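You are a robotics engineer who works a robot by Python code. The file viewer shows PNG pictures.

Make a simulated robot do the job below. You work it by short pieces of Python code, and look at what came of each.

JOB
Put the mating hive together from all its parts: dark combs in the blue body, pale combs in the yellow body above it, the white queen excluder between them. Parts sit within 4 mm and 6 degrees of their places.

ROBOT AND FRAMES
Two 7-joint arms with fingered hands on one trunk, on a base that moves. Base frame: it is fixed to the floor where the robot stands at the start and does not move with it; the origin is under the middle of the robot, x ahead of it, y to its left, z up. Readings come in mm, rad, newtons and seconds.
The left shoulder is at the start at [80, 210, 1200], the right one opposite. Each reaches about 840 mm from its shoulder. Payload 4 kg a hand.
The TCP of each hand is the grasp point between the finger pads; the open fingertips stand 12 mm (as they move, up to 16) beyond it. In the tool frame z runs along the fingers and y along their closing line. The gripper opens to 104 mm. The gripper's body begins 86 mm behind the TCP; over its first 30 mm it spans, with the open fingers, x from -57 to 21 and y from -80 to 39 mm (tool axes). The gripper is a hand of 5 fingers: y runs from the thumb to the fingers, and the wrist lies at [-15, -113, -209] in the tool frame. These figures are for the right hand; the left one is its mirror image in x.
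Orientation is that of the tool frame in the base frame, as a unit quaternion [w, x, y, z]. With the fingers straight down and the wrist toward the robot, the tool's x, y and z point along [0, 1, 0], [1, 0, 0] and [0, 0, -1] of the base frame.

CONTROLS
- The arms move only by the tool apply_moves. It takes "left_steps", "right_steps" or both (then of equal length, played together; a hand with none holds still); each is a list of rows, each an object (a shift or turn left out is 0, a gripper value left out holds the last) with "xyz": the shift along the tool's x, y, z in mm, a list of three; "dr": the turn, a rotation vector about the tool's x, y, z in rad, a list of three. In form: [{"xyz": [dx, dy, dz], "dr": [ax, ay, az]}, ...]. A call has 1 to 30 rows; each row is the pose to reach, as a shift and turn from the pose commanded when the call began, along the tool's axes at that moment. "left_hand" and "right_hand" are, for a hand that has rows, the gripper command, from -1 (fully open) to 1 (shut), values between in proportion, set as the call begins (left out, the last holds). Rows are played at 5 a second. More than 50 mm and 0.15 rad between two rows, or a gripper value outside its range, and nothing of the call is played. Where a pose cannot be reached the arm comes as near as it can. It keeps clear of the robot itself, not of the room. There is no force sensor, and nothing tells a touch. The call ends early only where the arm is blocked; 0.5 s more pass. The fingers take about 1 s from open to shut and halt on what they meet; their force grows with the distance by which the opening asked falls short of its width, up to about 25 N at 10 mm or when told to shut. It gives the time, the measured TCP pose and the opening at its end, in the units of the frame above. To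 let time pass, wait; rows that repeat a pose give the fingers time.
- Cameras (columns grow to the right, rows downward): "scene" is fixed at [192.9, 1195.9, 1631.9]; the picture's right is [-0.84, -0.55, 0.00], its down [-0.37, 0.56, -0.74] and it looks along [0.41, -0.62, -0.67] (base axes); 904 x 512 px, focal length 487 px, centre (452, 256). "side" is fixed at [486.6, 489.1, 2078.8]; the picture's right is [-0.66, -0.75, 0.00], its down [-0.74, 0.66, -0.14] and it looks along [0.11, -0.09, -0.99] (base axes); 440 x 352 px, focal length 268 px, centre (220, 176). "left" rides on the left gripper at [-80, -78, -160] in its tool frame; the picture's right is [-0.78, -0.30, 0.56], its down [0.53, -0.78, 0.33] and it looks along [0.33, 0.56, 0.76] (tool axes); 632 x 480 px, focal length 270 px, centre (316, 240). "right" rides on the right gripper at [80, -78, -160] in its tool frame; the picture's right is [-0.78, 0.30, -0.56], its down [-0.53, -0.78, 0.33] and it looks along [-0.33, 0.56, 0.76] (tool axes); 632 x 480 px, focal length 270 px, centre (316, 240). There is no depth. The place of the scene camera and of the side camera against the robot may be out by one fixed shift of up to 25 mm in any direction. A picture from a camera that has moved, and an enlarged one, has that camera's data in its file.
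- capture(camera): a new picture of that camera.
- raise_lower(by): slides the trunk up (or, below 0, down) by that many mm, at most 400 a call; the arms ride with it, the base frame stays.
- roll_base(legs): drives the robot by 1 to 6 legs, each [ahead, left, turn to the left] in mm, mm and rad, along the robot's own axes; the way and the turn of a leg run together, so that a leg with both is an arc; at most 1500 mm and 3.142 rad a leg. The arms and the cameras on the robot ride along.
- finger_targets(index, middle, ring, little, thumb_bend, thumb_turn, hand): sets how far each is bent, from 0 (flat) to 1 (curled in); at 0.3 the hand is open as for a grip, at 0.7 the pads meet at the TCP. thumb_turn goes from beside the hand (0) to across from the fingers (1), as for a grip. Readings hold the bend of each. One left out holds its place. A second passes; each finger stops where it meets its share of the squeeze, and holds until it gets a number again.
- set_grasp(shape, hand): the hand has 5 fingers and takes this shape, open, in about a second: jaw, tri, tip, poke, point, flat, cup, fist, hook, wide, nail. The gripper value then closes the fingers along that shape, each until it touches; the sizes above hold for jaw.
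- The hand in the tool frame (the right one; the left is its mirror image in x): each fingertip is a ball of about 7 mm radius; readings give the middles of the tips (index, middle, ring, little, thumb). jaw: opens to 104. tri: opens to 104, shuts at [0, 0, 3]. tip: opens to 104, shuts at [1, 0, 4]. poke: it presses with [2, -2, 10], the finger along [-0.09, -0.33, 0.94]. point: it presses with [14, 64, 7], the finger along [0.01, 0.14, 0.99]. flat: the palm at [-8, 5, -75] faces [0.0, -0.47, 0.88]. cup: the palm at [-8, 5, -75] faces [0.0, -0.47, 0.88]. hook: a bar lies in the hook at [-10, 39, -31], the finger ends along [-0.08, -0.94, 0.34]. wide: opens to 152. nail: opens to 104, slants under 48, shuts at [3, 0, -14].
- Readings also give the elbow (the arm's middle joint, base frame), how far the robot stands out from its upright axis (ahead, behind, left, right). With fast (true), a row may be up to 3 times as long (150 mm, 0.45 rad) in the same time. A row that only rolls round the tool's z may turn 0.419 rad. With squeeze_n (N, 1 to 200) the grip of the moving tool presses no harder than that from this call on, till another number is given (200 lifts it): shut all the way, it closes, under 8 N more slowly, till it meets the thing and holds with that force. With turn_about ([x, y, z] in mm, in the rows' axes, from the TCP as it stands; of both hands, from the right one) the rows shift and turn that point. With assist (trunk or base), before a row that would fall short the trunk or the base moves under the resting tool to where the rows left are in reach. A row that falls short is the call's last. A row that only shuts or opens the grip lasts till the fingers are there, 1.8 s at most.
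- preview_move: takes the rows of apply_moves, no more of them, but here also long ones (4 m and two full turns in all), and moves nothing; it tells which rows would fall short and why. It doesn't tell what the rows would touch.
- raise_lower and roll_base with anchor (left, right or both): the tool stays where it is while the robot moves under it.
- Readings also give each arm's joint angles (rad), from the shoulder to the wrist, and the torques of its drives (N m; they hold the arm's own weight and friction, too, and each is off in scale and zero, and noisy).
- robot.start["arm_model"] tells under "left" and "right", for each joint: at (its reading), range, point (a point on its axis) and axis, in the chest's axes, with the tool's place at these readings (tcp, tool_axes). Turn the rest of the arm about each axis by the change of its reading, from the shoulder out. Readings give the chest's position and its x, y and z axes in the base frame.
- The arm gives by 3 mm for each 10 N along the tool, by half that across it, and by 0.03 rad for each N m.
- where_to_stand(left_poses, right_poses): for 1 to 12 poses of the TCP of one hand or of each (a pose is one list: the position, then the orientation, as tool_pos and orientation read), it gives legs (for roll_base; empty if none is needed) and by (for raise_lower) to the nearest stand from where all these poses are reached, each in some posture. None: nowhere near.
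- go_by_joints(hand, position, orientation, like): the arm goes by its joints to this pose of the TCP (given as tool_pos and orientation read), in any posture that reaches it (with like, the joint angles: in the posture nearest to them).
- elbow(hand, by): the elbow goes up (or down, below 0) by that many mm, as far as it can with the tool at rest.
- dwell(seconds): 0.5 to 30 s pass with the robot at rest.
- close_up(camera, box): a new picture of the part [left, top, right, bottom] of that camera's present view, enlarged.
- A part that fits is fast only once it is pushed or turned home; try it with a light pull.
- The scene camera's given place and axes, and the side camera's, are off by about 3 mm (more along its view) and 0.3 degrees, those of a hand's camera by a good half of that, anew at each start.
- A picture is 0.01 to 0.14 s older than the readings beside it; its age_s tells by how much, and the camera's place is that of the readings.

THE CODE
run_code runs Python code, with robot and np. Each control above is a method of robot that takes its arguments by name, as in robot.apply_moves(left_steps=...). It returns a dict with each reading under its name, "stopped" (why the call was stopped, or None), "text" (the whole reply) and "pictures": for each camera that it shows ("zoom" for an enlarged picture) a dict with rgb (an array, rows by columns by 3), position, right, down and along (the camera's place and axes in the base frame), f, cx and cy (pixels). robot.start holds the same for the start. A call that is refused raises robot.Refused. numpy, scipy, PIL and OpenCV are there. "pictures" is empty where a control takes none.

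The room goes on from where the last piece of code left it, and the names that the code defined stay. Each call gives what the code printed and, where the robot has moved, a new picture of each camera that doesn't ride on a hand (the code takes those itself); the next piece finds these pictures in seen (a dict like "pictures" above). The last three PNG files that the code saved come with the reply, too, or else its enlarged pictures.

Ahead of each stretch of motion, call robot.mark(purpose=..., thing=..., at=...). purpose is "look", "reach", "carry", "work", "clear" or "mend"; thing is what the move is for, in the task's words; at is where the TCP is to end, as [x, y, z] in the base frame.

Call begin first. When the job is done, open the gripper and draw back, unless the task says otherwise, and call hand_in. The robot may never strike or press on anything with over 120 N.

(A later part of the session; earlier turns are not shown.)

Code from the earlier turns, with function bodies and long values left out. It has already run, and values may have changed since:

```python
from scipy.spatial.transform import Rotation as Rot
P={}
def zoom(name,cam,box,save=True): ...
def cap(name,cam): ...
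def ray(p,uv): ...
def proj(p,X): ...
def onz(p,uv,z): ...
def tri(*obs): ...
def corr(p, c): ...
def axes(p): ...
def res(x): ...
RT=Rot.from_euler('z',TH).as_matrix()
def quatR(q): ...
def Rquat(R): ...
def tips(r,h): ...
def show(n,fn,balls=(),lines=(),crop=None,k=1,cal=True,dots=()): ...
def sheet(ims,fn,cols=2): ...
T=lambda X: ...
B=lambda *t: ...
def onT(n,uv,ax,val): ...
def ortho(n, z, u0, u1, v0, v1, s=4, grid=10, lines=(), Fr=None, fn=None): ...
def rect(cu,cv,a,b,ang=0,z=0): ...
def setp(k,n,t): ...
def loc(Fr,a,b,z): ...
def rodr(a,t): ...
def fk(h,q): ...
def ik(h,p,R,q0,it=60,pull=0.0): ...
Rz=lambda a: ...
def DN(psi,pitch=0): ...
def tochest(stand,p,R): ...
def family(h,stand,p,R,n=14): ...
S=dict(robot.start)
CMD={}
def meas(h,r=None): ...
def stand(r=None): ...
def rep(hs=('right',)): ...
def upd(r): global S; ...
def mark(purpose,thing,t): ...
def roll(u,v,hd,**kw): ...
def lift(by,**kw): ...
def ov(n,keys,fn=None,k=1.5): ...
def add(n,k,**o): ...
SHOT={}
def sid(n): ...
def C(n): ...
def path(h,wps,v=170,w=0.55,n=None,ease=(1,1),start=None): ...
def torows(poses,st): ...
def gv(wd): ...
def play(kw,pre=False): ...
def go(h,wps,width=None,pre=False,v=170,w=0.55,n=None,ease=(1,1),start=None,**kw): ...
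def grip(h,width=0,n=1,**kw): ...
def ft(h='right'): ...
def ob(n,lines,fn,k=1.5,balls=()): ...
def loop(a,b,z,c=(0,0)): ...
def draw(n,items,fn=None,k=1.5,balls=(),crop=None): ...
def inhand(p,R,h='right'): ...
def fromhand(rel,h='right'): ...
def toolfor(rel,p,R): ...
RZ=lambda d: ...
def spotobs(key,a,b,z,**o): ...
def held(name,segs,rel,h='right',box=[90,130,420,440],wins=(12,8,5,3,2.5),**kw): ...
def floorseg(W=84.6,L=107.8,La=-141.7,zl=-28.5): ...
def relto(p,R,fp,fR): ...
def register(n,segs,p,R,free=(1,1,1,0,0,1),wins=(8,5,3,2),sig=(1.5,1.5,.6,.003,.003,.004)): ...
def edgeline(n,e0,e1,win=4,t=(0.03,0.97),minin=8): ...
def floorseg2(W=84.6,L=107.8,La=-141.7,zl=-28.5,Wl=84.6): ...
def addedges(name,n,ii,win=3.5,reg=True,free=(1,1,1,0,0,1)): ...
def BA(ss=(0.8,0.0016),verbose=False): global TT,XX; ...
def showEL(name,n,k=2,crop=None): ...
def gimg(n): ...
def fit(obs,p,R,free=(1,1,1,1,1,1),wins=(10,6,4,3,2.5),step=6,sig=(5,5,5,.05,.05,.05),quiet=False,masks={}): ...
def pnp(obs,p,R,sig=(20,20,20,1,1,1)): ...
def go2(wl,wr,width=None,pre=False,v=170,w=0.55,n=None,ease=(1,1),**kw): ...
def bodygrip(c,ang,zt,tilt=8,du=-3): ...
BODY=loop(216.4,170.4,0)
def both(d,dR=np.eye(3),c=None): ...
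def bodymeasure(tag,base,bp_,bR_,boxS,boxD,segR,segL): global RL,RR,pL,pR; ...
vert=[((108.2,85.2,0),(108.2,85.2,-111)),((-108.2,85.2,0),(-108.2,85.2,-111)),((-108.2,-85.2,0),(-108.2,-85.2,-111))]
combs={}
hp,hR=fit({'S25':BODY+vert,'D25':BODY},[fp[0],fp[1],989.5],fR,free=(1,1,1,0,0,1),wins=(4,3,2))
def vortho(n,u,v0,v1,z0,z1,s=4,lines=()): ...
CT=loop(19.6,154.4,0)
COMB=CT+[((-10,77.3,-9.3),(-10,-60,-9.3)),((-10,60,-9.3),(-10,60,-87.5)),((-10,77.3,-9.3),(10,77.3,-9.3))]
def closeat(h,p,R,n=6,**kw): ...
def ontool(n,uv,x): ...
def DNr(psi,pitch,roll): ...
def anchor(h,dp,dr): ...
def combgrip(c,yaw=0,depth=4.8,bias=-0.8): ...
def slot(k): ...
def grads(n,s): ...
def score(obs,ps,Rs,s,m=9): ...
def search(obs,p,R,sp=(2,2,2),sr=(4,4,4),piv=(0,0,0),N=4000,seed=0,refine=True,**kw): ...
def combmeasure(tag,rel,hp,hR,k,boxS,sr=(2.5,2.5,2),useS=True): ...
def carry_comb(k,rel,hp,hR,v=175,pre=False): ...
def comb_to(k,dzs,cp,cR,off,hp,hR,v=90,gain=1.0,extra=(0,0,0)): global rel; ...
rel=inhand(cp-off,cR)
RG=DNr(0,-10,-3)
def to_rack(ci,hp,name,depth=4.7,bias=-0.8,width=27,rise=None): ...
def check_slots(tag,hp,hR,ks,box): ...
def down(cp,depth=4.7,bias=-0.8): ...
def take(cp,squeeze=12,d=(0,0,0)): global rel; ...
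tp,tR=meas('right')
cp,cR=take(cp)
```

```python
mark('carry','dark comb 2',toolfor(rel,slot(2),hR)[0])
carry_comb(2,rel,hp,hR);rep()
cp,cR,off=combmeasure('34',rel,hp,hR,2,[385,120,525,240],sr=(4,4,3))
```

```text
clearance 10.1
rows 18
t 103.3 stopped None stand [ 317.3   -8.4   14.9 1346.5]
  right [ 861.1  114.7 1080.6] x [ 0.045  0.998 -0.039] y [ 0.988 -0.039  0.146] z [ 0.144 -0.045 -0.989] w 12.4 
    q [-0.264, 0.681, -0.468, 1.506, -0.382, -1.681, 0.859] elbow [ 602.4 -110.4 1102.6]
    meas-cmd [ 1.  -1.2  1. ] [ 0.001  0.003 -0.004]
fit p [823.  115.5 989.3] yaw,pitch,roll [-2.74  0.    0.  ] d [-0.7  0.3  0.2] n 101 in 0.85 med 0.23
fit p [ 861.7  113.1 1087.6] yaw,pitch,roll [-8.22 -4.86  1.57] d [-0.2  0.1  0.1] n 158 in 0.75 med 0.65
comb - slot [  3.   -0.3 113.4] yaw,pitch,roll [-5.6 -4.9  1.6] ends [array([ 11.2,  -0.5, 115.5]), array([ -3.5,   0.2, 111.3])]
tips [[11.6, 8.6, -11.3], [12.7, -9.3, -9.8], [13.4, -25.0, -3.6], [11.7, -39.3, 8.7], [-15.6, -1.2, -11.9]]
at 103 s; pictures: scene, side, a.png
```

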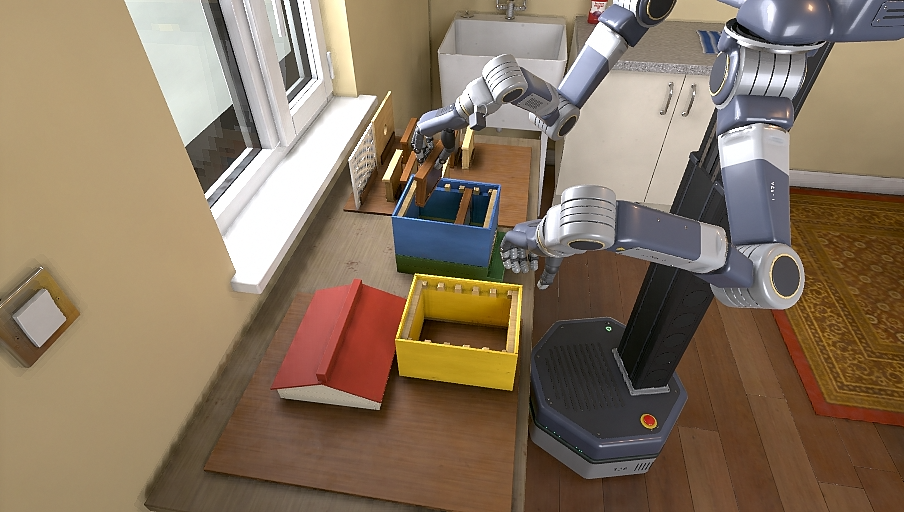

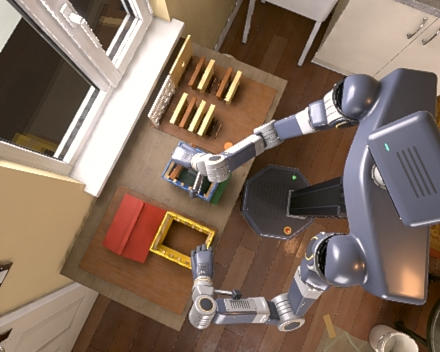

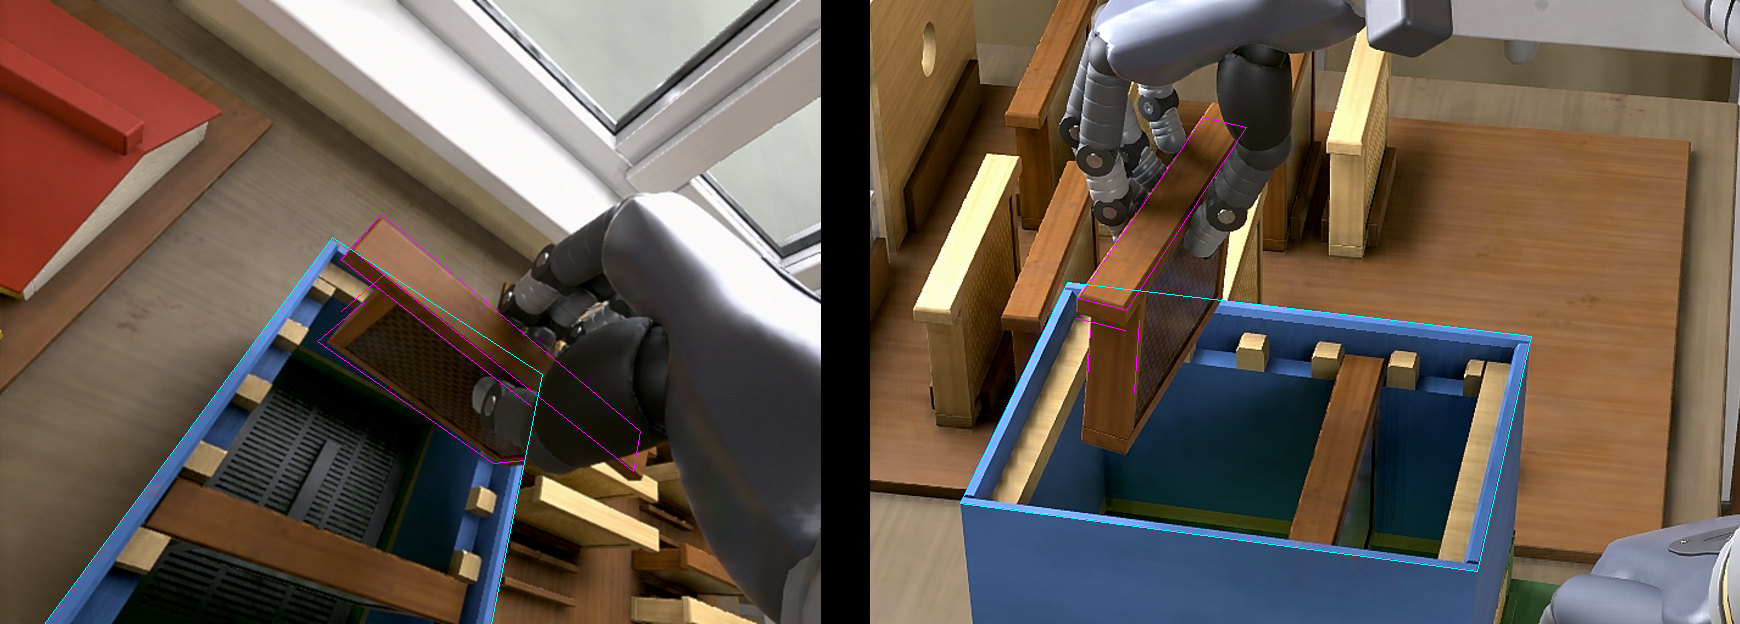

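```python
comb_to(2,[92,28],cp,cR,off,hp,hR);rep()
cp,cR,off=combmeasure('35',rel,hp,hR,2,[385,140,525,245],sr=(1.5,1.5,1.5))
```

```text
rows 7
t 105.3 stopped None stand [ 317.3   -8.4   14.9 1346.5]
  right [857.4 114.1 993.4] x [-0.058  0.997 -0.059] y [0.996 0.062 0.066] z [ 0.069 -0.054 -0.996] w 10.3 
    q [-0.23, 0.557, -0.463, 1.396, -0.326, -1.464, 0.826] elbow [ 577.3 -130.1 1083. ]
    meas-cmd [ 0.8 -2.  -0.7] [-0.    -0.003 -0.002]
fit p [824.  114.8 989.5] yaw,pitch,roll [-2.59  0.    0.  ] d [ 0.3 -0.4  0.5] n 139 in 0.93 med 0.24
fit p [ 858.9  114.1 1002. ] yaw,pitch,roll [-4.27  0.22 -0.81] d [0.1 0.  0.1] n 163 in 0.78 med 0.61
comb - slot [ 0.2  0.5 27.8] yaw,pitch,roll [-1.6  0.2 -0.8] ends [array([ 2.3,  0.3, 26.7]), array([-2.1,  0.4, 28.9])]
tips [[10.9, 7.1, -13.3], [13.4, -9.1, -12.1], [13.1, -25.3, -5.6], [11.8, -39.8, 6.4], [-15.7, -1.7, -13.2]]
at 105 s; pictures: scene, side, a.png
```

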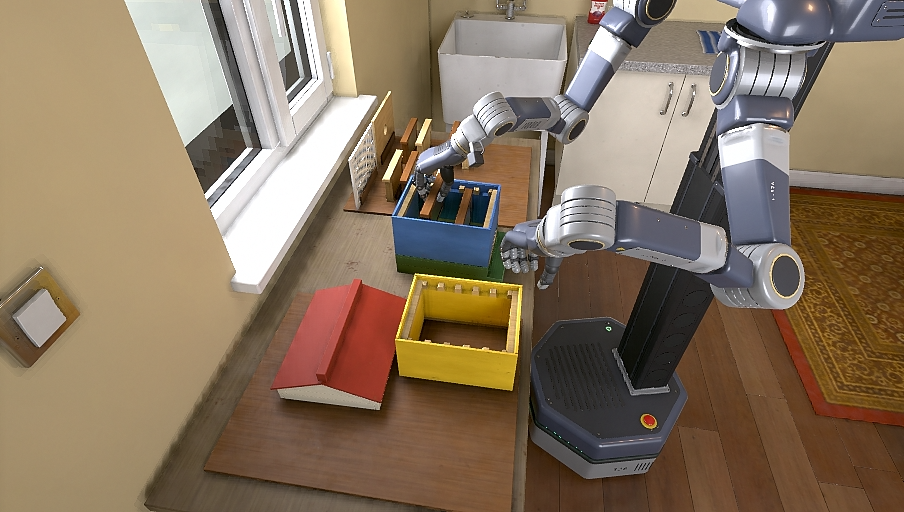

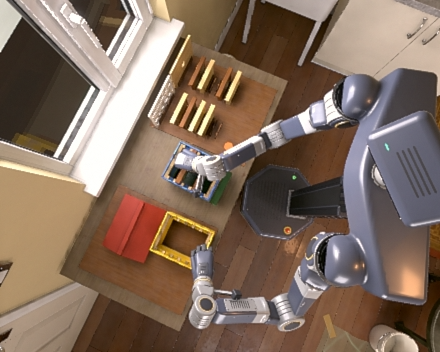

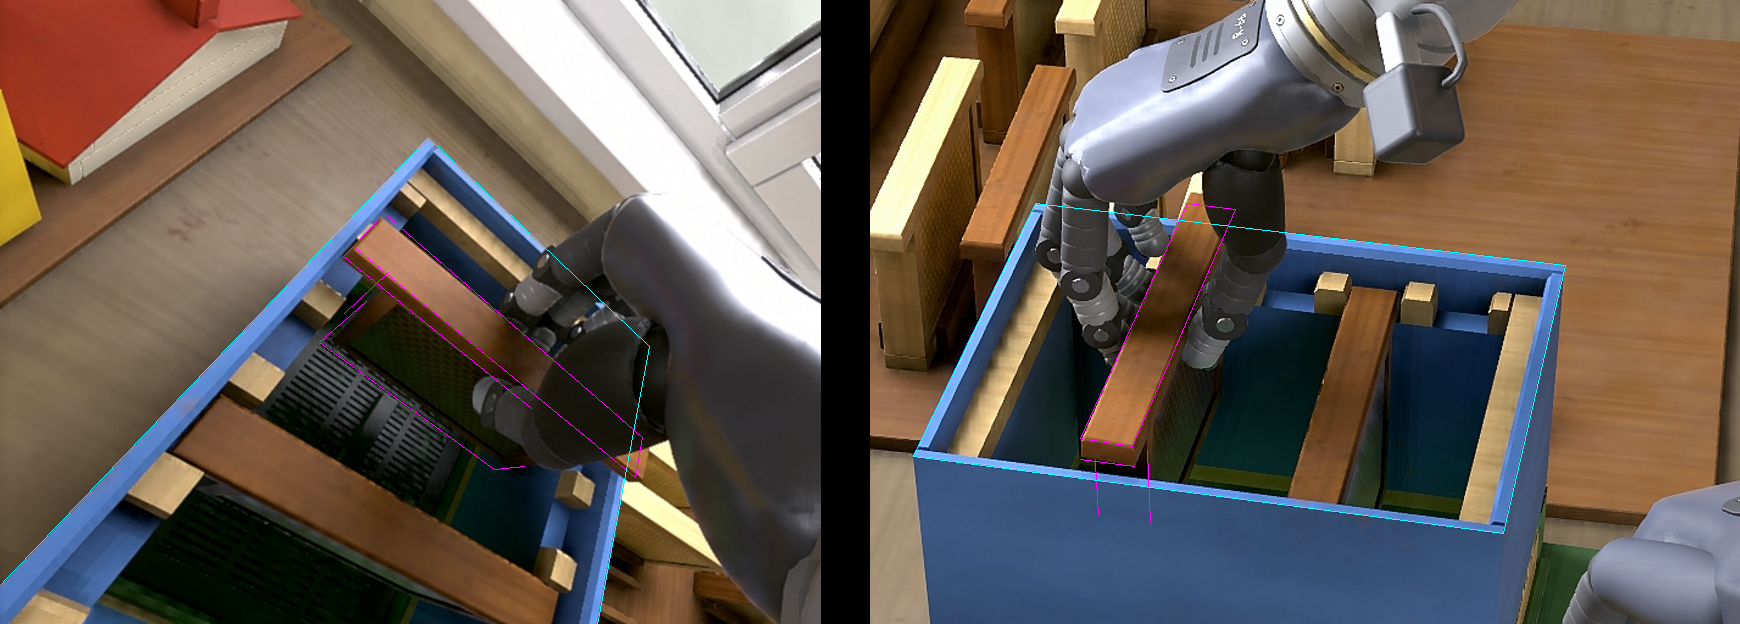

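```python
def visible(n,segs,p,R,hp,hR,m=12):
    """cut the segments to the parts that the body's walls do not hide from the camera"""
    c=(RT.T@C(n)['position']-hp)@hR;out=[]
    for a,b in segs:
        a=np.array(a,float);b=np.array(b,float);t=np.linspace(0,1,m);A=a+t[:,None]*(b-a);X=(p+A@R.T-hp)@hR;ok=np.ones(m,bool)
        for z,hx,hy in ((0,102,78),(-12,88,65)):
            lam=(z-X[:,2])/(c[2]-X[:,2]);Y=X+lam[:,None]*(c-X);ok&=(X[:,2]>z-1)|((np.abs(Y[:,0])<hx)&(np.abs(Y[:,1])<hy))
        i=np.where(ok)[0]
        if len(i)>=3: out.append((A[i[0]],A[i[-1]]))
    return out
CRh=CT+[((-10,77.3,-9.3),(-10,-20,-9.3)),((-10,60,-28),(-10,60,-87.5)),((-10,60,-87.5),(-10,-60,-87.5)),((-10,77.3,-9.3),(10,77.3,-9.3))]
CS=[((9.8,77.2,0),(9.8,20,0)),((9.8,-35,0),(9.8,-77.2,0))]+CT[1:]+[((-10,77.3,-9.3),(10,77.3,-9.3)),((-10,60,-25),(-10,60,-87.5)),((10,60,-28),(10,60,-87.5)),((-10,60,-87.5),(10,60,-87.5)),((-10,60,-87.5),(-10,-60,-87.5)),((-10,-60,-87.5),(-10,-60,-55))]
CL=CT+[((-10,77.3,-9.3),(10,77.3,-9.3)),((-10,77.3,-9.3),(-10,15,-9.3)),((-10,-25,-9.3),(-10,-77.3,-9.3)),((-10,60,-20),(-10,60,-87.5)),((10,60,-28),(10,60,-87.5)),((-10,-60,-20),(-10,-60,-87.5)),((-10,60,-87.5),(-10,-60,-87.5))]
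def combmeasure(tag,rel,hp,hR,k,boxS,sr=(2.5,2.5,2),take=True,boxL=None):
    if take:
        zoom('R'+tag,'right',[60,70,420,450]);zoom('S'+tag,'scene',boxS)
        c=cap('Lfull','left');q=proj(c,B(hp+[0,0,25]));zoom('L'+tag,'left',[max(0,q[0]-85),max(0,q[1]-80),q[0]+85,q[1]+70])
    SHOT.pop(sid('R'+tag),None)
    off=register('R'+tag,BODY,hp,hR,wins=(8,5,3,2))
    register('L'+tag,BODY+[vert[1],vert[2]],hp,hR,wins=(6,4,3,2))
    p,R=fromhand(rel);p=p+off
    obs={n+tag:visible(n+tag,sg,p,R,hp,hR) for n,sg in (('R',CRh),('S',CS),('L',CL))}
    cp,cR=search(obs,p,R,piv=(0,0,-7),sp=(1.3,1.3,1.5),sr=sr)
    s=hp+hR@[(3-k)*35.0,0,-14.8];e=hR.T@(cp-s);ang=Rot.from_matrix(hR.T@cR).as_euler('ZYX',degrees=True)
    print('comb - slot',np.round(e,1),'yaw,pitch,roll',np.round(ang,1),'ends',[np.round(hR.T@(cp+cR@[0,y,-9.3]-s)+[0,-y,9.3],1) for y in (77,-77)])
    print('tips',np.round((tips(S,'right')@RT+off-cp)@cR,1).tolist())
    ims=[]
    for n in 'RSL':
        q=proj(C(n+tag),B(cp+[0,0,-20]));H,W=P[n+tag]['rgb'].shape[:2];x0=int(np.clip(q[0]-190,0,W-380));y0=int(np.clip(q[1]-200,0,H-400))
        ims.append(draw(n+tag,[(obs[n+tag],cp,cR),(BODY,hp,hR)],None,k=1.5,crop=(x0,y0,x0+380,y0+400)))
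    sheet(ims,'a.png',3)
    return cp,cR,off
rel=inhand(cp-off,cR)
cp,cR,off=combmeasure('35',rel,hp,hR,2,[385,140,525,245],sr=(2.5,1.5,1.5))
```

```text
fit p [824.  114.8 989.5] yaw,pitch,roll [-2.6  0.   0. ] d [ 0.3 -0.4  0.5] n 139 in 0.94 med 0.23
fit p [823.7 115.5 988.4] yaw,pitch,roll [-2.49  0.    0.  ] d [-0.1  0.3 -0.6] n 216 in 0.87 med 0.25
fit p [ 857.3  114.6 1005.1] yaw,pitch,roll [-4.53 -3.32 -2.86] d [-0.   0.2  0.1] n 319 in 0.73 med 0.48
comb - slot [-1.4  0.9 30.9] yaw,pitch,roll [-1.9 -3.3 -2.9] ends [array([ 1.9,  0.3, 27.1]), array([-3.7,  0.6, 34.8])]
tips [[11.4, 7.4, -17.0], [14.1, -8.8, -16.4], [14.3, -25.2, -10.5], [13.8, -40.1, 1.0], [-15.0, -1.6, -15.5]]
at 105 s; pictures: a.png
```

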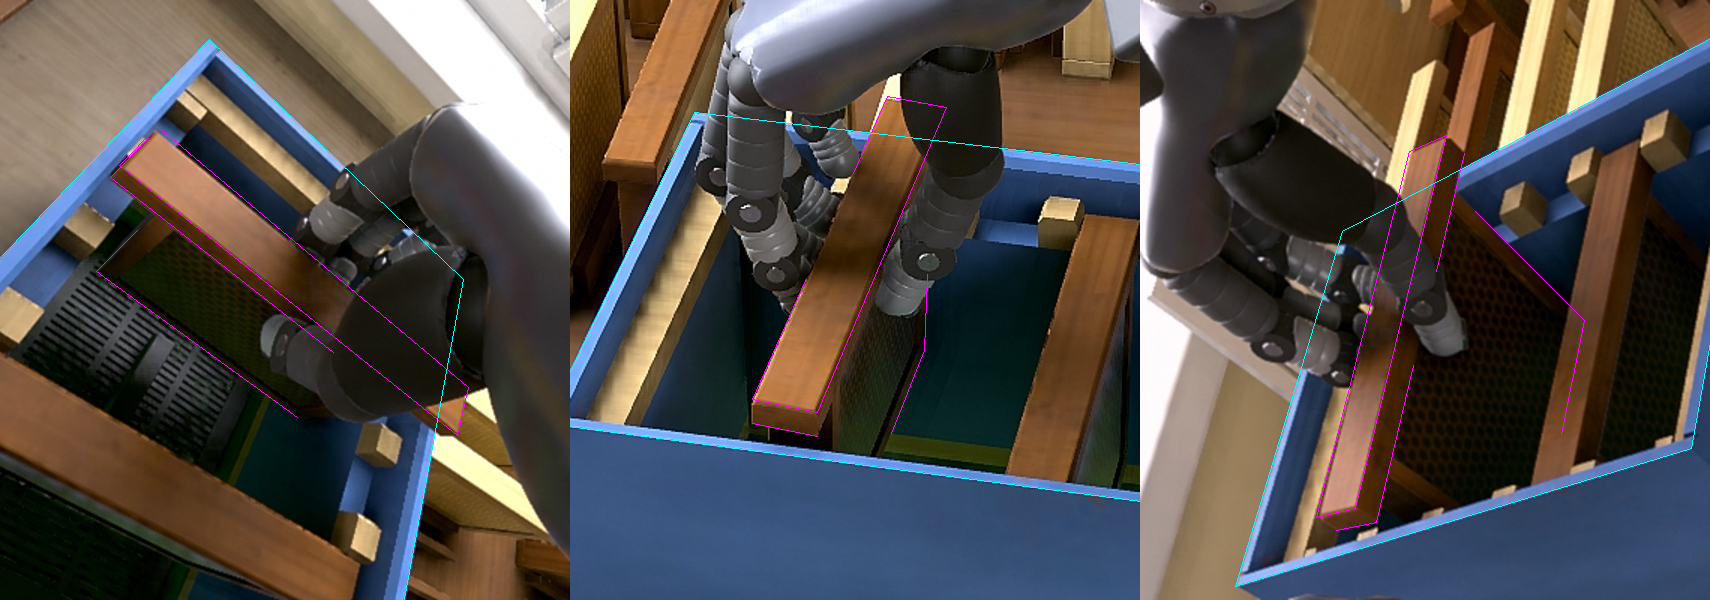

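```python
comb_to(2,[19,0.5],cp,cR,off,hp,hR,v=45);rep()
cp,cR,off=combmeasure('36',rel,hp,hR,2,[385,140,525,245],sr=(2.5,1.5,1.5))
```

```text
rows 5
t 106.7 stopped None stand [ 317.3   -8.4   14.9 1346.5]
  right [857.6 113.9 963.4] x [-0.093  0.996 -0.005] y [0.996 0.093 0.012] z [ 0.012 -0.004 -1.   ] w 10.3 
    q [-0.202, 0.517, -0.436, 1.36, -0.255, -1.363, 0.798] elbow [ 568.5 -139.  1076.1]
    meas-cmd [ 0.5 -1.8 -0.4] [-0.004 -0.    -0.003]
fit p [822.5 114.9 988.3] yaw,pitch,roll [-2.61  0.    0.  ] d [-1.2 -0.3 -0.7] n 150 in 0.99 med 0.02
fit p [823.6 115.6 988.6] yaw,pitch,roll [-2.49  0.    0.  ] d [-0.1  0.4 -0.4] n 218 in 0.86 med 0.27
fit p [858.5 113.5 974.2] yaw,pitch,roll [-3.38 -0.06 -0.78] d [-0.1 -0.6  0.1] n 226 in 0.85 med 0.47
comb - slot [-0.2 -0.1  0. ] yaw,pitch,roll [-0.7 -0.1 -0.8] ends [array([ 0.9, -0.2, -1. ]), array([-1.2, -0.2,  1.1])]
tips [[12.5, 7.9, -14.9], [15.4, -8.2, -14.5], [15.8, -24.7, -8.8], [15.5, -39.7, 2.6], [-13.8, -1.4, -13.4]]
at 107 s; pictures: scene, side, a.png
```

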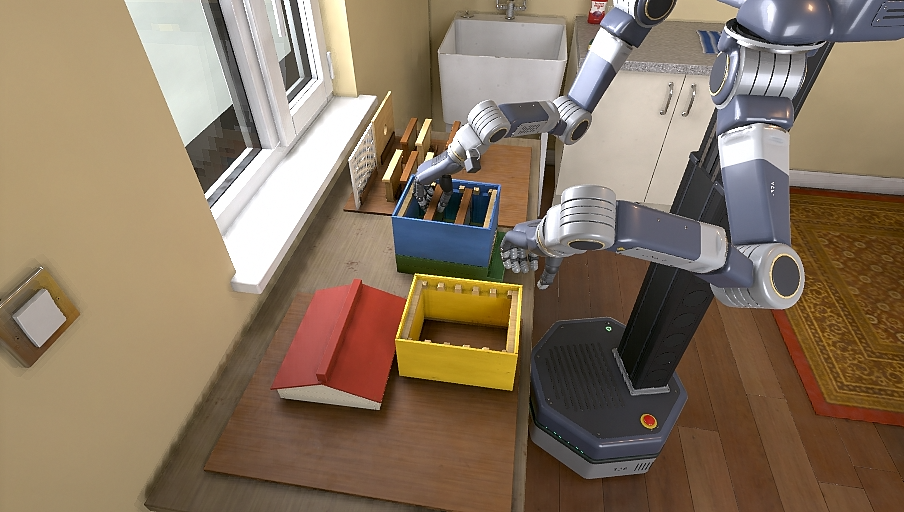

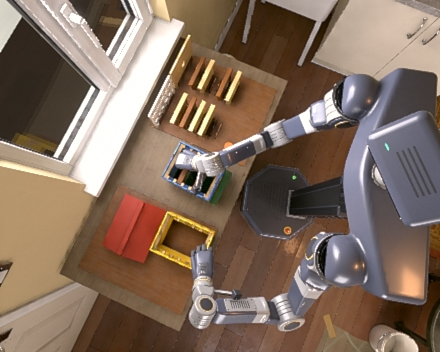

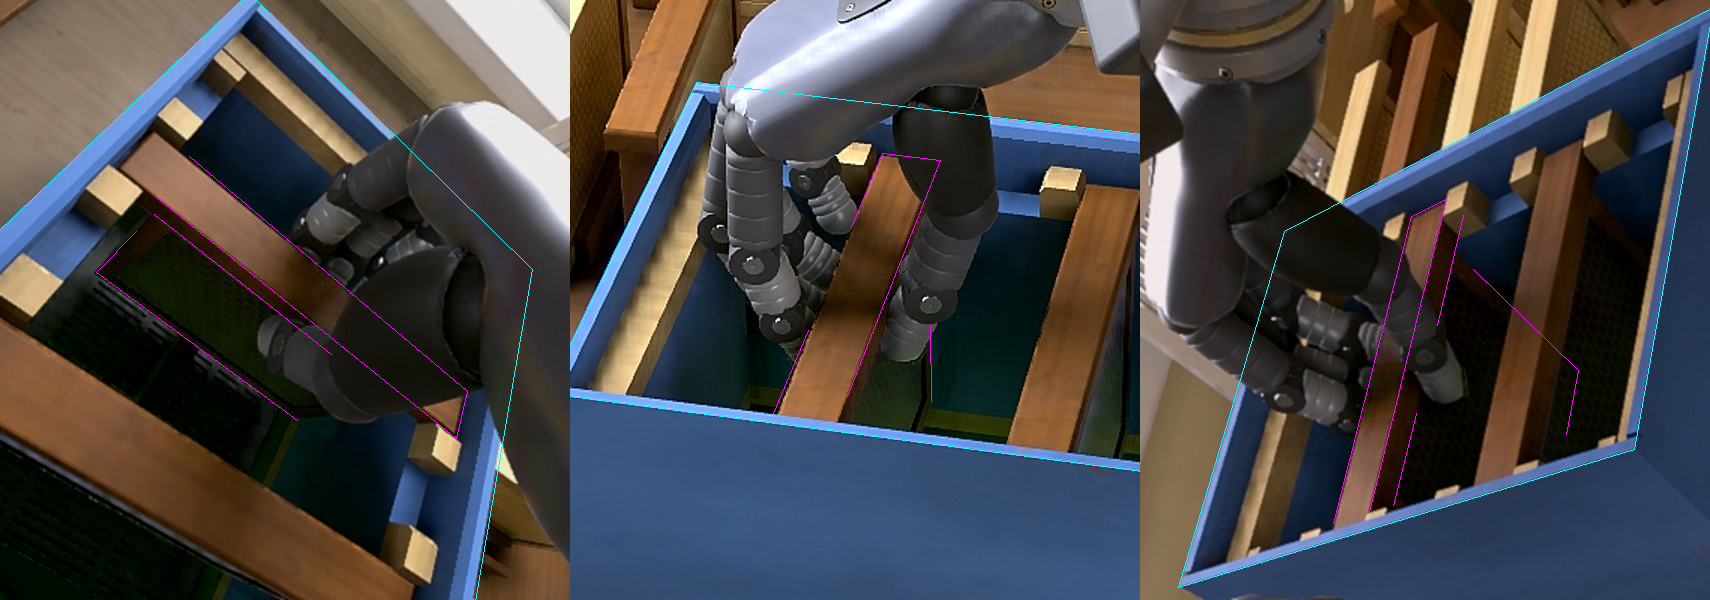

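```python
mark('clear','dark comb 2',meas('right')[0]+[0,0,45])
grip('right',width=31,n=1)
RG=DNr(0,-3,3.5)
cp,cR=to_rack(7,hp,'dark comb 3',depth=5,bias=0,width=28)
check_slots('37',hp,hR,[2,4],[385,165,515,240])
def down(cp,depth=4.7,bias=-0.8):
    g=combgrip([cp[0],cp[1],916.2],0,depth,bias);tp,tR=meas('right')
    e=tp-CMD['right'][0]
    go('right',[(g[0]-0.5*e+[0,0,0.2],CMD['right'][1])],v=60,start=CMD['right']);rep()
    print('  off target',np.round(meas('right')[0]-g[0],1),'J6',S['right_joint torques'][5],'tips',np.round(tips(S,'right')@RT-[cp[0],cp[1],916.2],1).tolist())
```

```text
rows 15
t 111.5 stopped None stand [ 317.3   -8.4   14.9 1345.4]
  right [ 880.4 -324.7  944. ] x [-0.005  0.998  0.067] y [0.999 0.002 0.052] z [ 0.052  0.067 -0.996] w 26.5 
    q [0.717, 0.284, 0.04, 1.545, 0.375, -1.237, -0.496] elbow [ 505.1 -217.3 1050.3]
    meas-cmd [-0.4 -1.8 -2.4] [ 0.005 -0.001 -0.001]
fit p [ 880.2 -325.2  916.1] yaw,pitch,roll [ 0.2   0.01 -0.04] d [-0.2 -0.3  0. ] n 88 in 0.69 med 0.28
at 111 s; pictures: scene, side, d.png, e.png
```

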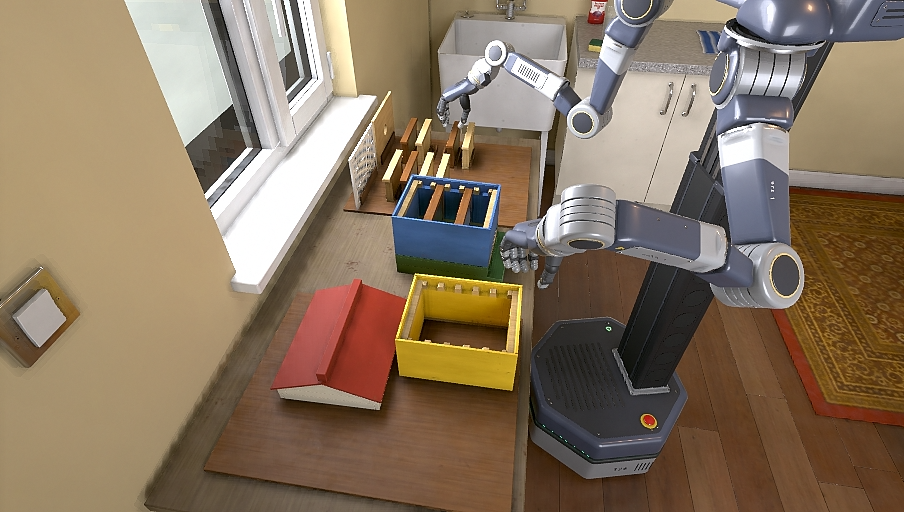

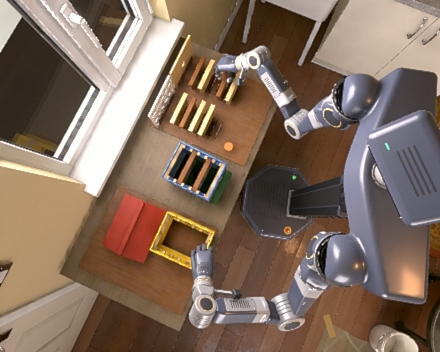

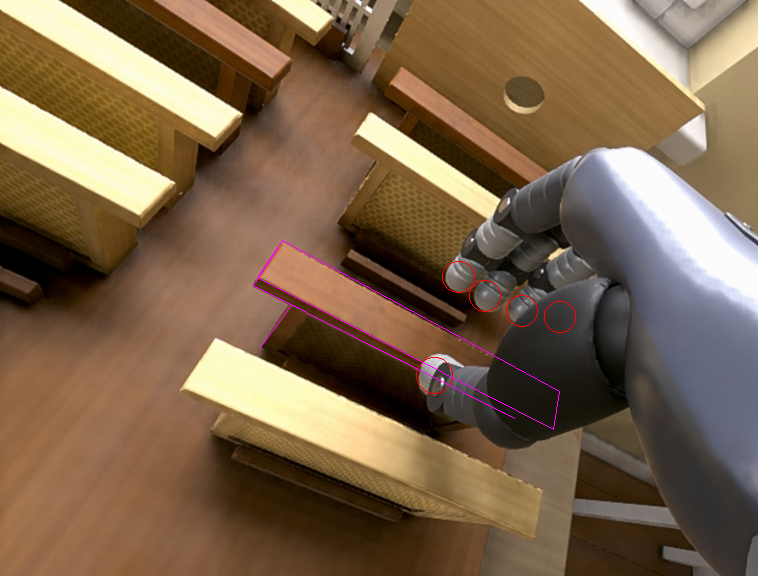

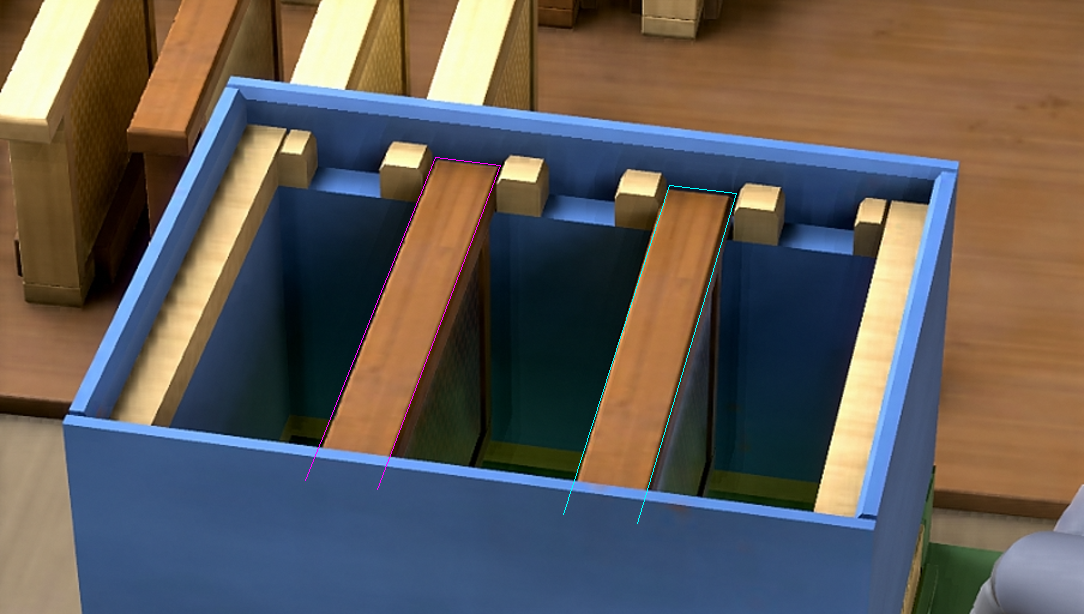

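```python
def down(cp,depth=4.7,bias=-0.8):
    g=combgrip([cp[0],cp[1],916.2],0,depth,bias)
    go('right',[(g[0]-[0.2,-0.8,-0.3],CMD['right'][1])],v=60,start=CMD['right']);rep()
    print('  off target',np.round(meas('right')[0]-g[0],1),'J6',S['right_joint torques'][5],'tips',np.round(tips(S,'right')@RT-[cp[0],cp[1],916.2],1).tolist())
    return meas('right')[0]-g[0]
e=down(cp,5,0)
if abs(e[2])<1.0: cp,cR=take(cp,10)
```

```text
rows 5
t 113.6 stopped None stand [ 317.3   -8.4   14.9 1345.4]
  right [ 879.5 -325.2  915.1] x [-0.005  0.998  0.067] y [0.999 0.002 0.052] z [ 0.052  0.067 -0.996] w 26.5 
    q [0.716, 0.251, 0.044, 1.473, 0.391, -1.141, -0.539] elbow [ 497.6 -214.7 1048.9]
    meas-cmd [-0.3 -2.1 -0.3] [ 0.005 -0.001 -0.001]
  off target [-0.5 -1.3  0. ] J6 0.83 tips [[21.0, 6.1, -3.0], [20.5, -9.8, -4.6], [21.7, -28.2, -1.0], [23.0, -42.7, 8.4], [-22.7, 0.7, -4.9]]
t 115.4 stopped None stand [ 317.3   -8.4   14.9 1345.4]
  right [ 879.5 -325.1  914.9] x [-0.005  0.998  0.065] y [0.999 0.002 0.053] z [ 0.053  0.065 -0.996] w 14.5 
    q [0.716, 0.251, 0.044, 1.473, 0.394, -1.141, -0.541] elbow [ 497.6 -214.7 1048.9]
    meas-cmd [-0.4 -2.  -0.5] [ 0.003 -0.002 -0.001]
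fit p [ 879.5 -324.2  915.7] yaw,pitch,roll [-1.13 -0.57 -0.98] d [-0.2 -0.3  0. ] n 83 in 0.84 med 0.34
  tips [[13.0, 5.7, -4.3], [14.1, -10.7, -5.8], [13.2, -28.7, -3.6], [10.7, -43.2, 7.1], [-17.3, -0.1, -4.2]]
at 115 s; pictures: scene, side, d.png
```

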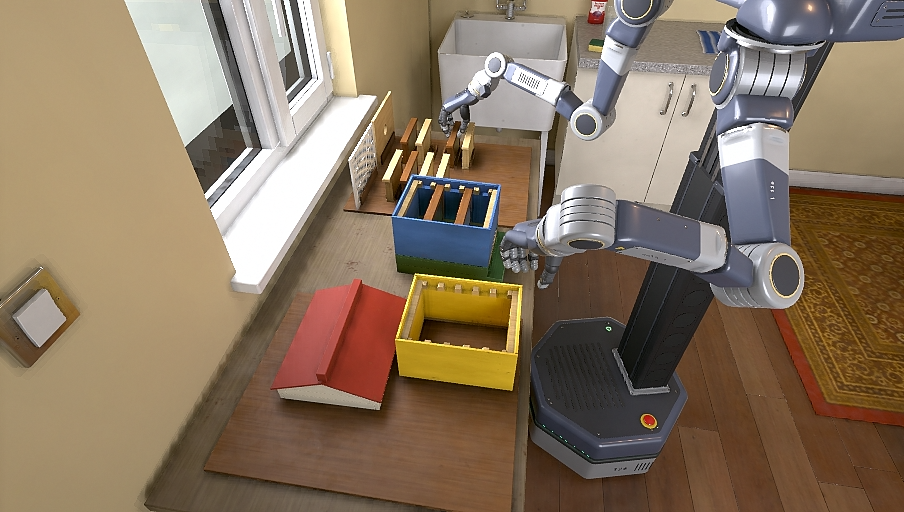

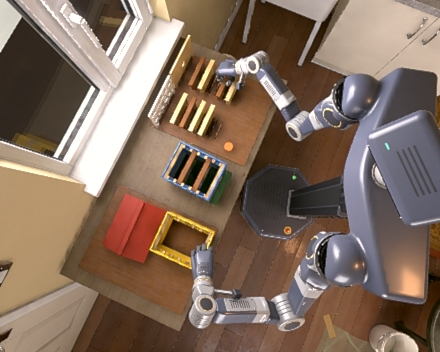

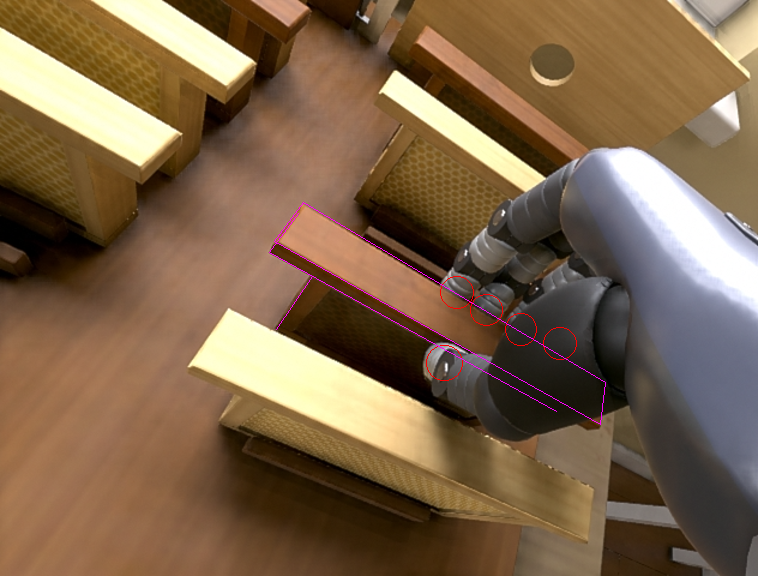

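```python
mark('carry','dark comb 3',toolfor(rel,slot(3),hR)[0])
tp,tR=meas('right')
go('right',[(tp+[0,0,55],tR)],v=80);rep()
zoom('Rl','right',[100,100,420,440]);p,R=fromhand(rel);q=proj(C('S0'),B(p));zoom('Sl','scene',[q[0]-35,q[1]-25,q[0]+35,q[1]+45])
cp,cR=search({'Rl':CRh,'Sl':CS[:8]},p,R,piv=(0,0,-5),sp=(1.3,1.3,1.5),sr=(3,3,3))
print('  tips',np.round((tips(S,'right')@RT-cp)@cR,1).tolist())
sheet([draw('Rl',[(CRh,cp,cR)],None,k=1.2),draw('Sl',[(CS[:8],cp,cR)],None,k=1.1)],'a.png')
```

```text
rows 5
t 116.9 stopped None stand [ 317.3   -8.4   14.9 1345.4]
  right [ 880.8 -325.   968. ] x [-0.003  0.998  0.064] y [ 0.998 -0.     0.056] z [ 0.056  0.065 -0.996] w 14.4 
    q [0.712, 0.307, 0.045, 1.6, 0.363, -1.309, -0.466] elbow [ 510.6 -219.9 1052.5]
    meas-cmd [ 0.9 -2.1 -2.4] [ 0.002 -0.004 -0.003]
fit p [ 879.5 -323.8  972.9] yaw,pitch,roll [-3.91  0.27 -1.67] d [ 0.2 -0.   0.1] n 206 in 0.61 med 0.63
  tips [[14.9, 6.1, -7.3], [15.9, -10.9, -7.8], [15.2, -28.3, -7.1], [13.9, -42.9, 2.8], [-15.2, -0.5, -8.8]]
at 117 s; pictures: scene, side, a.png
```

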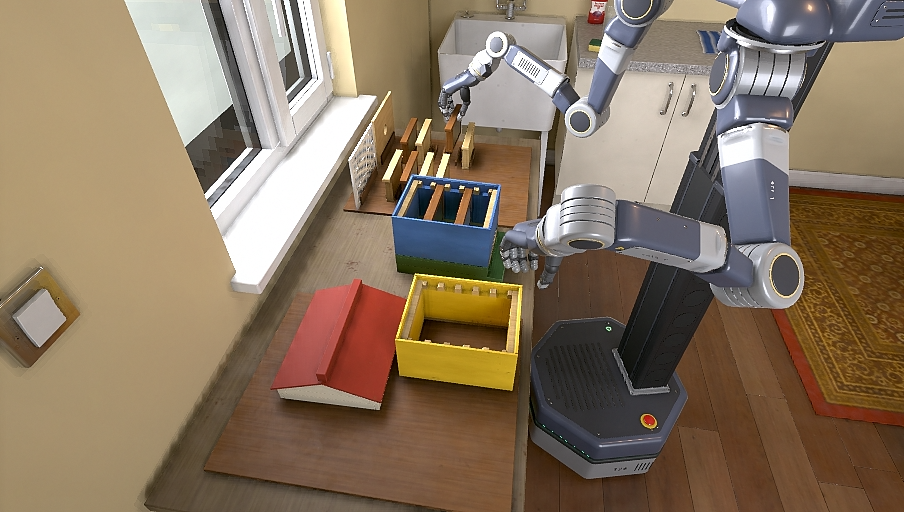

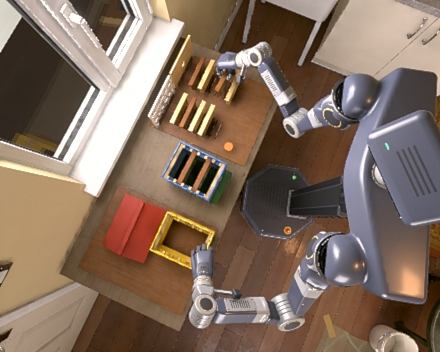

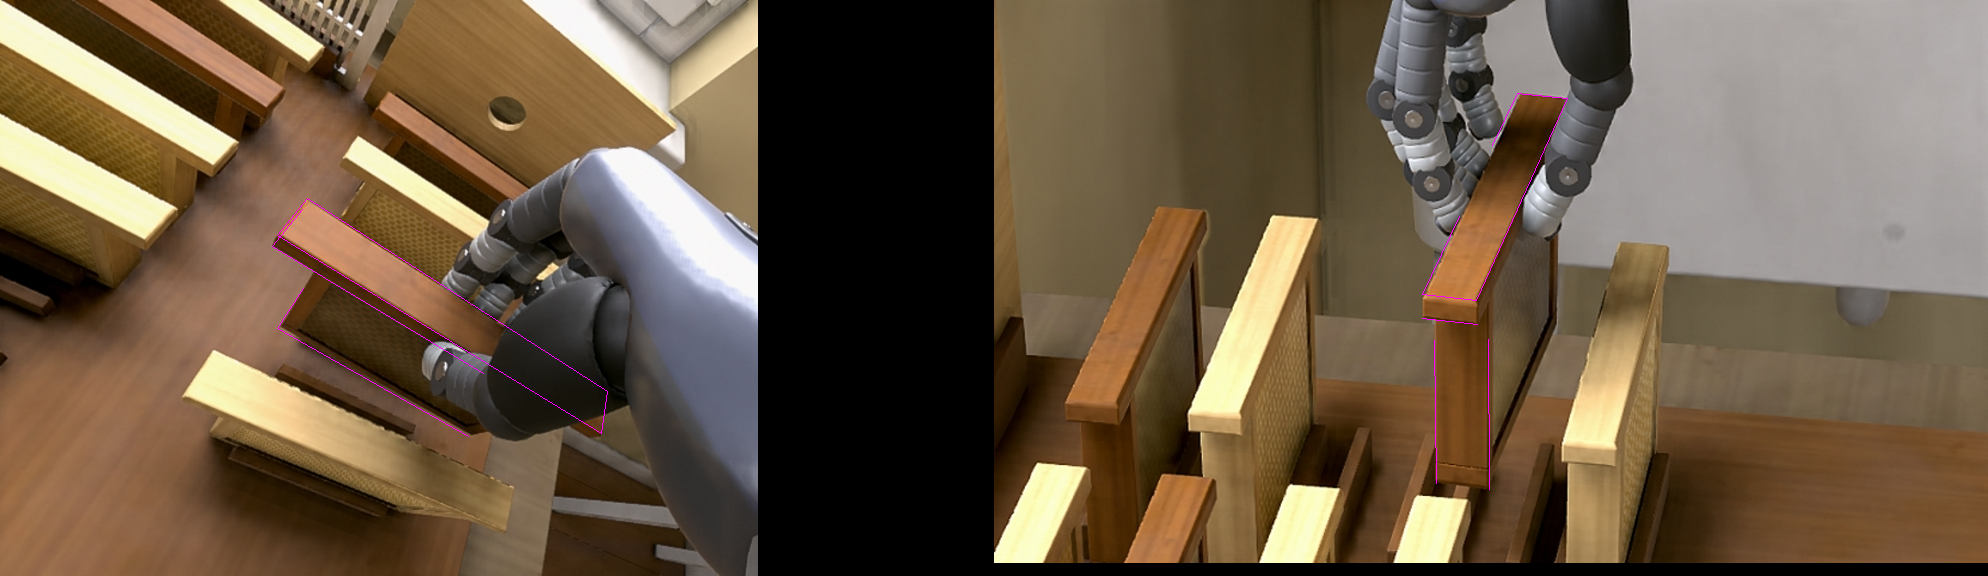

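```python
rel=inhand(cp,cR)
carry_comb(3,rel,hp,hR);rep()
cp,cR,off=combmeasure('38',rel,hp,hR,3,[385,120,525,240],sr=(3,3,3))
```

```text
clearance 10.1
rows 17
t 121.4 stopped None stand [ 317.3   -8.4   14.9 1347.1]
  right [ 824.4  117.3 1081.8] x [-0.025  0.996  0.089] y [0.998 0.02  0.06 ] z [ 0.058  0.091 -0.994] w 14.5 
    q [-0.229, 0.602, -0.449, 1.674, -0.243, -1.7, 0.843] elbow [ 589.7 -125.7 1090.4]
    meas-cmd [0.8 1.  0.1] [-0.002 -0.002 -0.004]
fit p [822.  115.1 988.6] yaw,pitch,roll [-2.68  0.    0.  ] d [-1.8 -0.1 -0.4] n 98 in 1.0 med 0.2
fit p [823.9 115.  988.9] yaw,pitch,roll [-2.6  0.   0. ] d [ 0.2 -0.2 -0.1] n 225 in 0.88 med 0.24
fit p [ 823.1  115.5 1085.3] yaw,pitch,roll [-1.41 -0.35 -0.22] d [ 0.2 -0.1 -0.1] n 452 in 0.76 med 0.57
comb - slot [ -0.6   0.3 111.1] yaw,pitch,roll [ 1.2 -0.4 -0.2] ends [array([ -2.2,   0.2, 110.8]), array([  1.1,   0.3, 111.4])]
tips [[16.8, 8.4, -5.4], [17.1, -7.0, -6.9], [17.8, -24.4, -5.1], [14.7, -40.1, 4.5], [-13.9, 1.7, -6.5]]
at 121 s; pictures: scene, side, a.png
```

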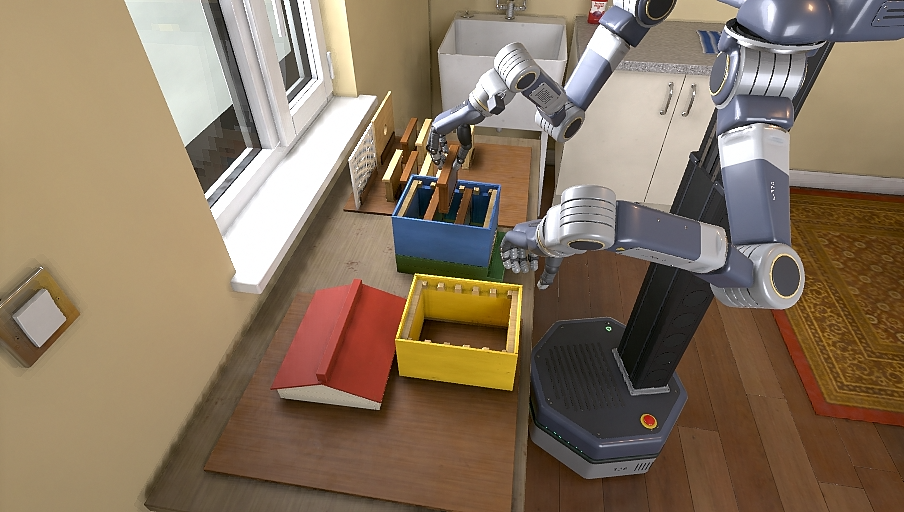

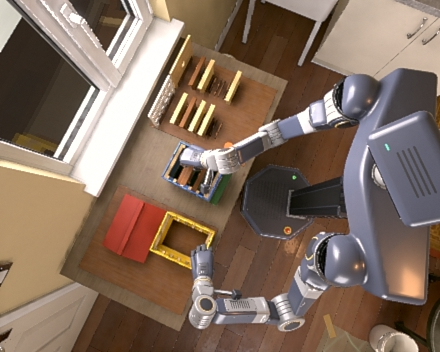

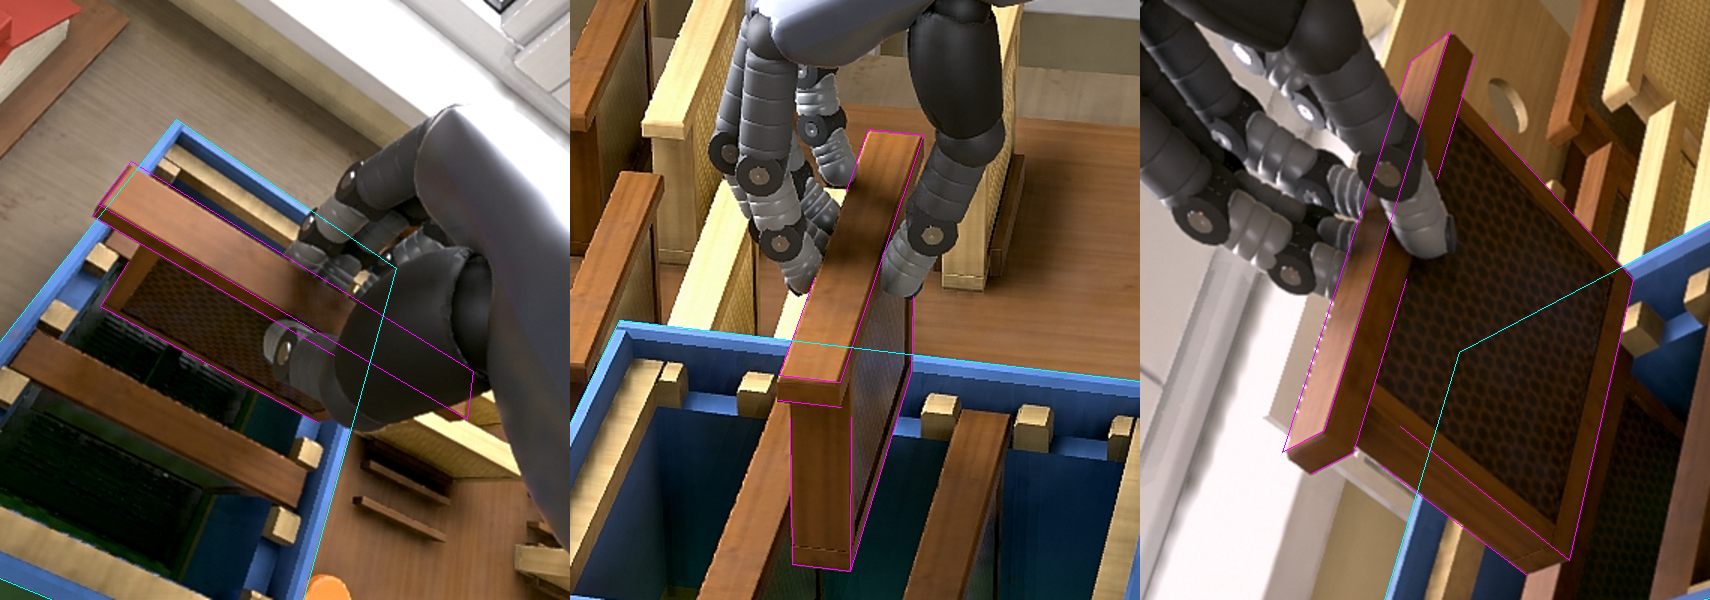

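```python
comb_to(3,[92,28],cp,cR,off,hp,hR);rep()
cp,cR,off=combmeasure('39',rel,hp,hR,3,[385,140,525,245],sr=(1.5,1.5,1.5))
```

```text
rows 7
t 123.1 stopped None stand [ 317.3   -8.4   14.9 1347.1]
  right [825.1 114.9 998.3] x [-0.003  0.996  0.093] y [ 0.999 -0.002  0.052] z [ 0.052  0.093 -0.994] w 14.6 
    q [-0.213, 0.443, -0.464, 1.566, -0.309, -1.468, 0.929] elbow [ 550.8 -146.4 1067.9]
    meas-cmd [ 1.  -1.2 -0.3] [-0.002  0.    -0.004]
fit p [822.3 113.9 989.2] yaw,pitch,roll [-2.65  0.    0.  ] d [-1.4 -1.3  0.2] n 120 in 0.96 med 0.11
fit p [823.8 115.5 988.4] yaw,pitch,roll [-2.49  0.    0.  ] d [ 0.1  0.3 -0.6] n 215 in 0.89 med 0.27
fit p [ 824.2  114.6 1002.3] yaw,pitch,roll [-2.67 -2.51 -0.3 ] d [ 0.1 -0.  -0.2] n 304 in 0.81 med 0.46
comb - slot [ 0.5 -0.6 28.1] yaw,pitch,roll [-0.  -2.5 -0.3] ends [array([ 0.9, -0.7, 27.7]), array([ 0.8, -0.7, 28.5])]
tips [[15.0, 9.0, -7.3], [16.0, -7.2, -8.7], [16.8, -24.7, -7.0], [14.1, -40.5, 2.6], [-15.0, 1.4, -6.8]]
at 123 s; pictures: scene, side, a.png
```

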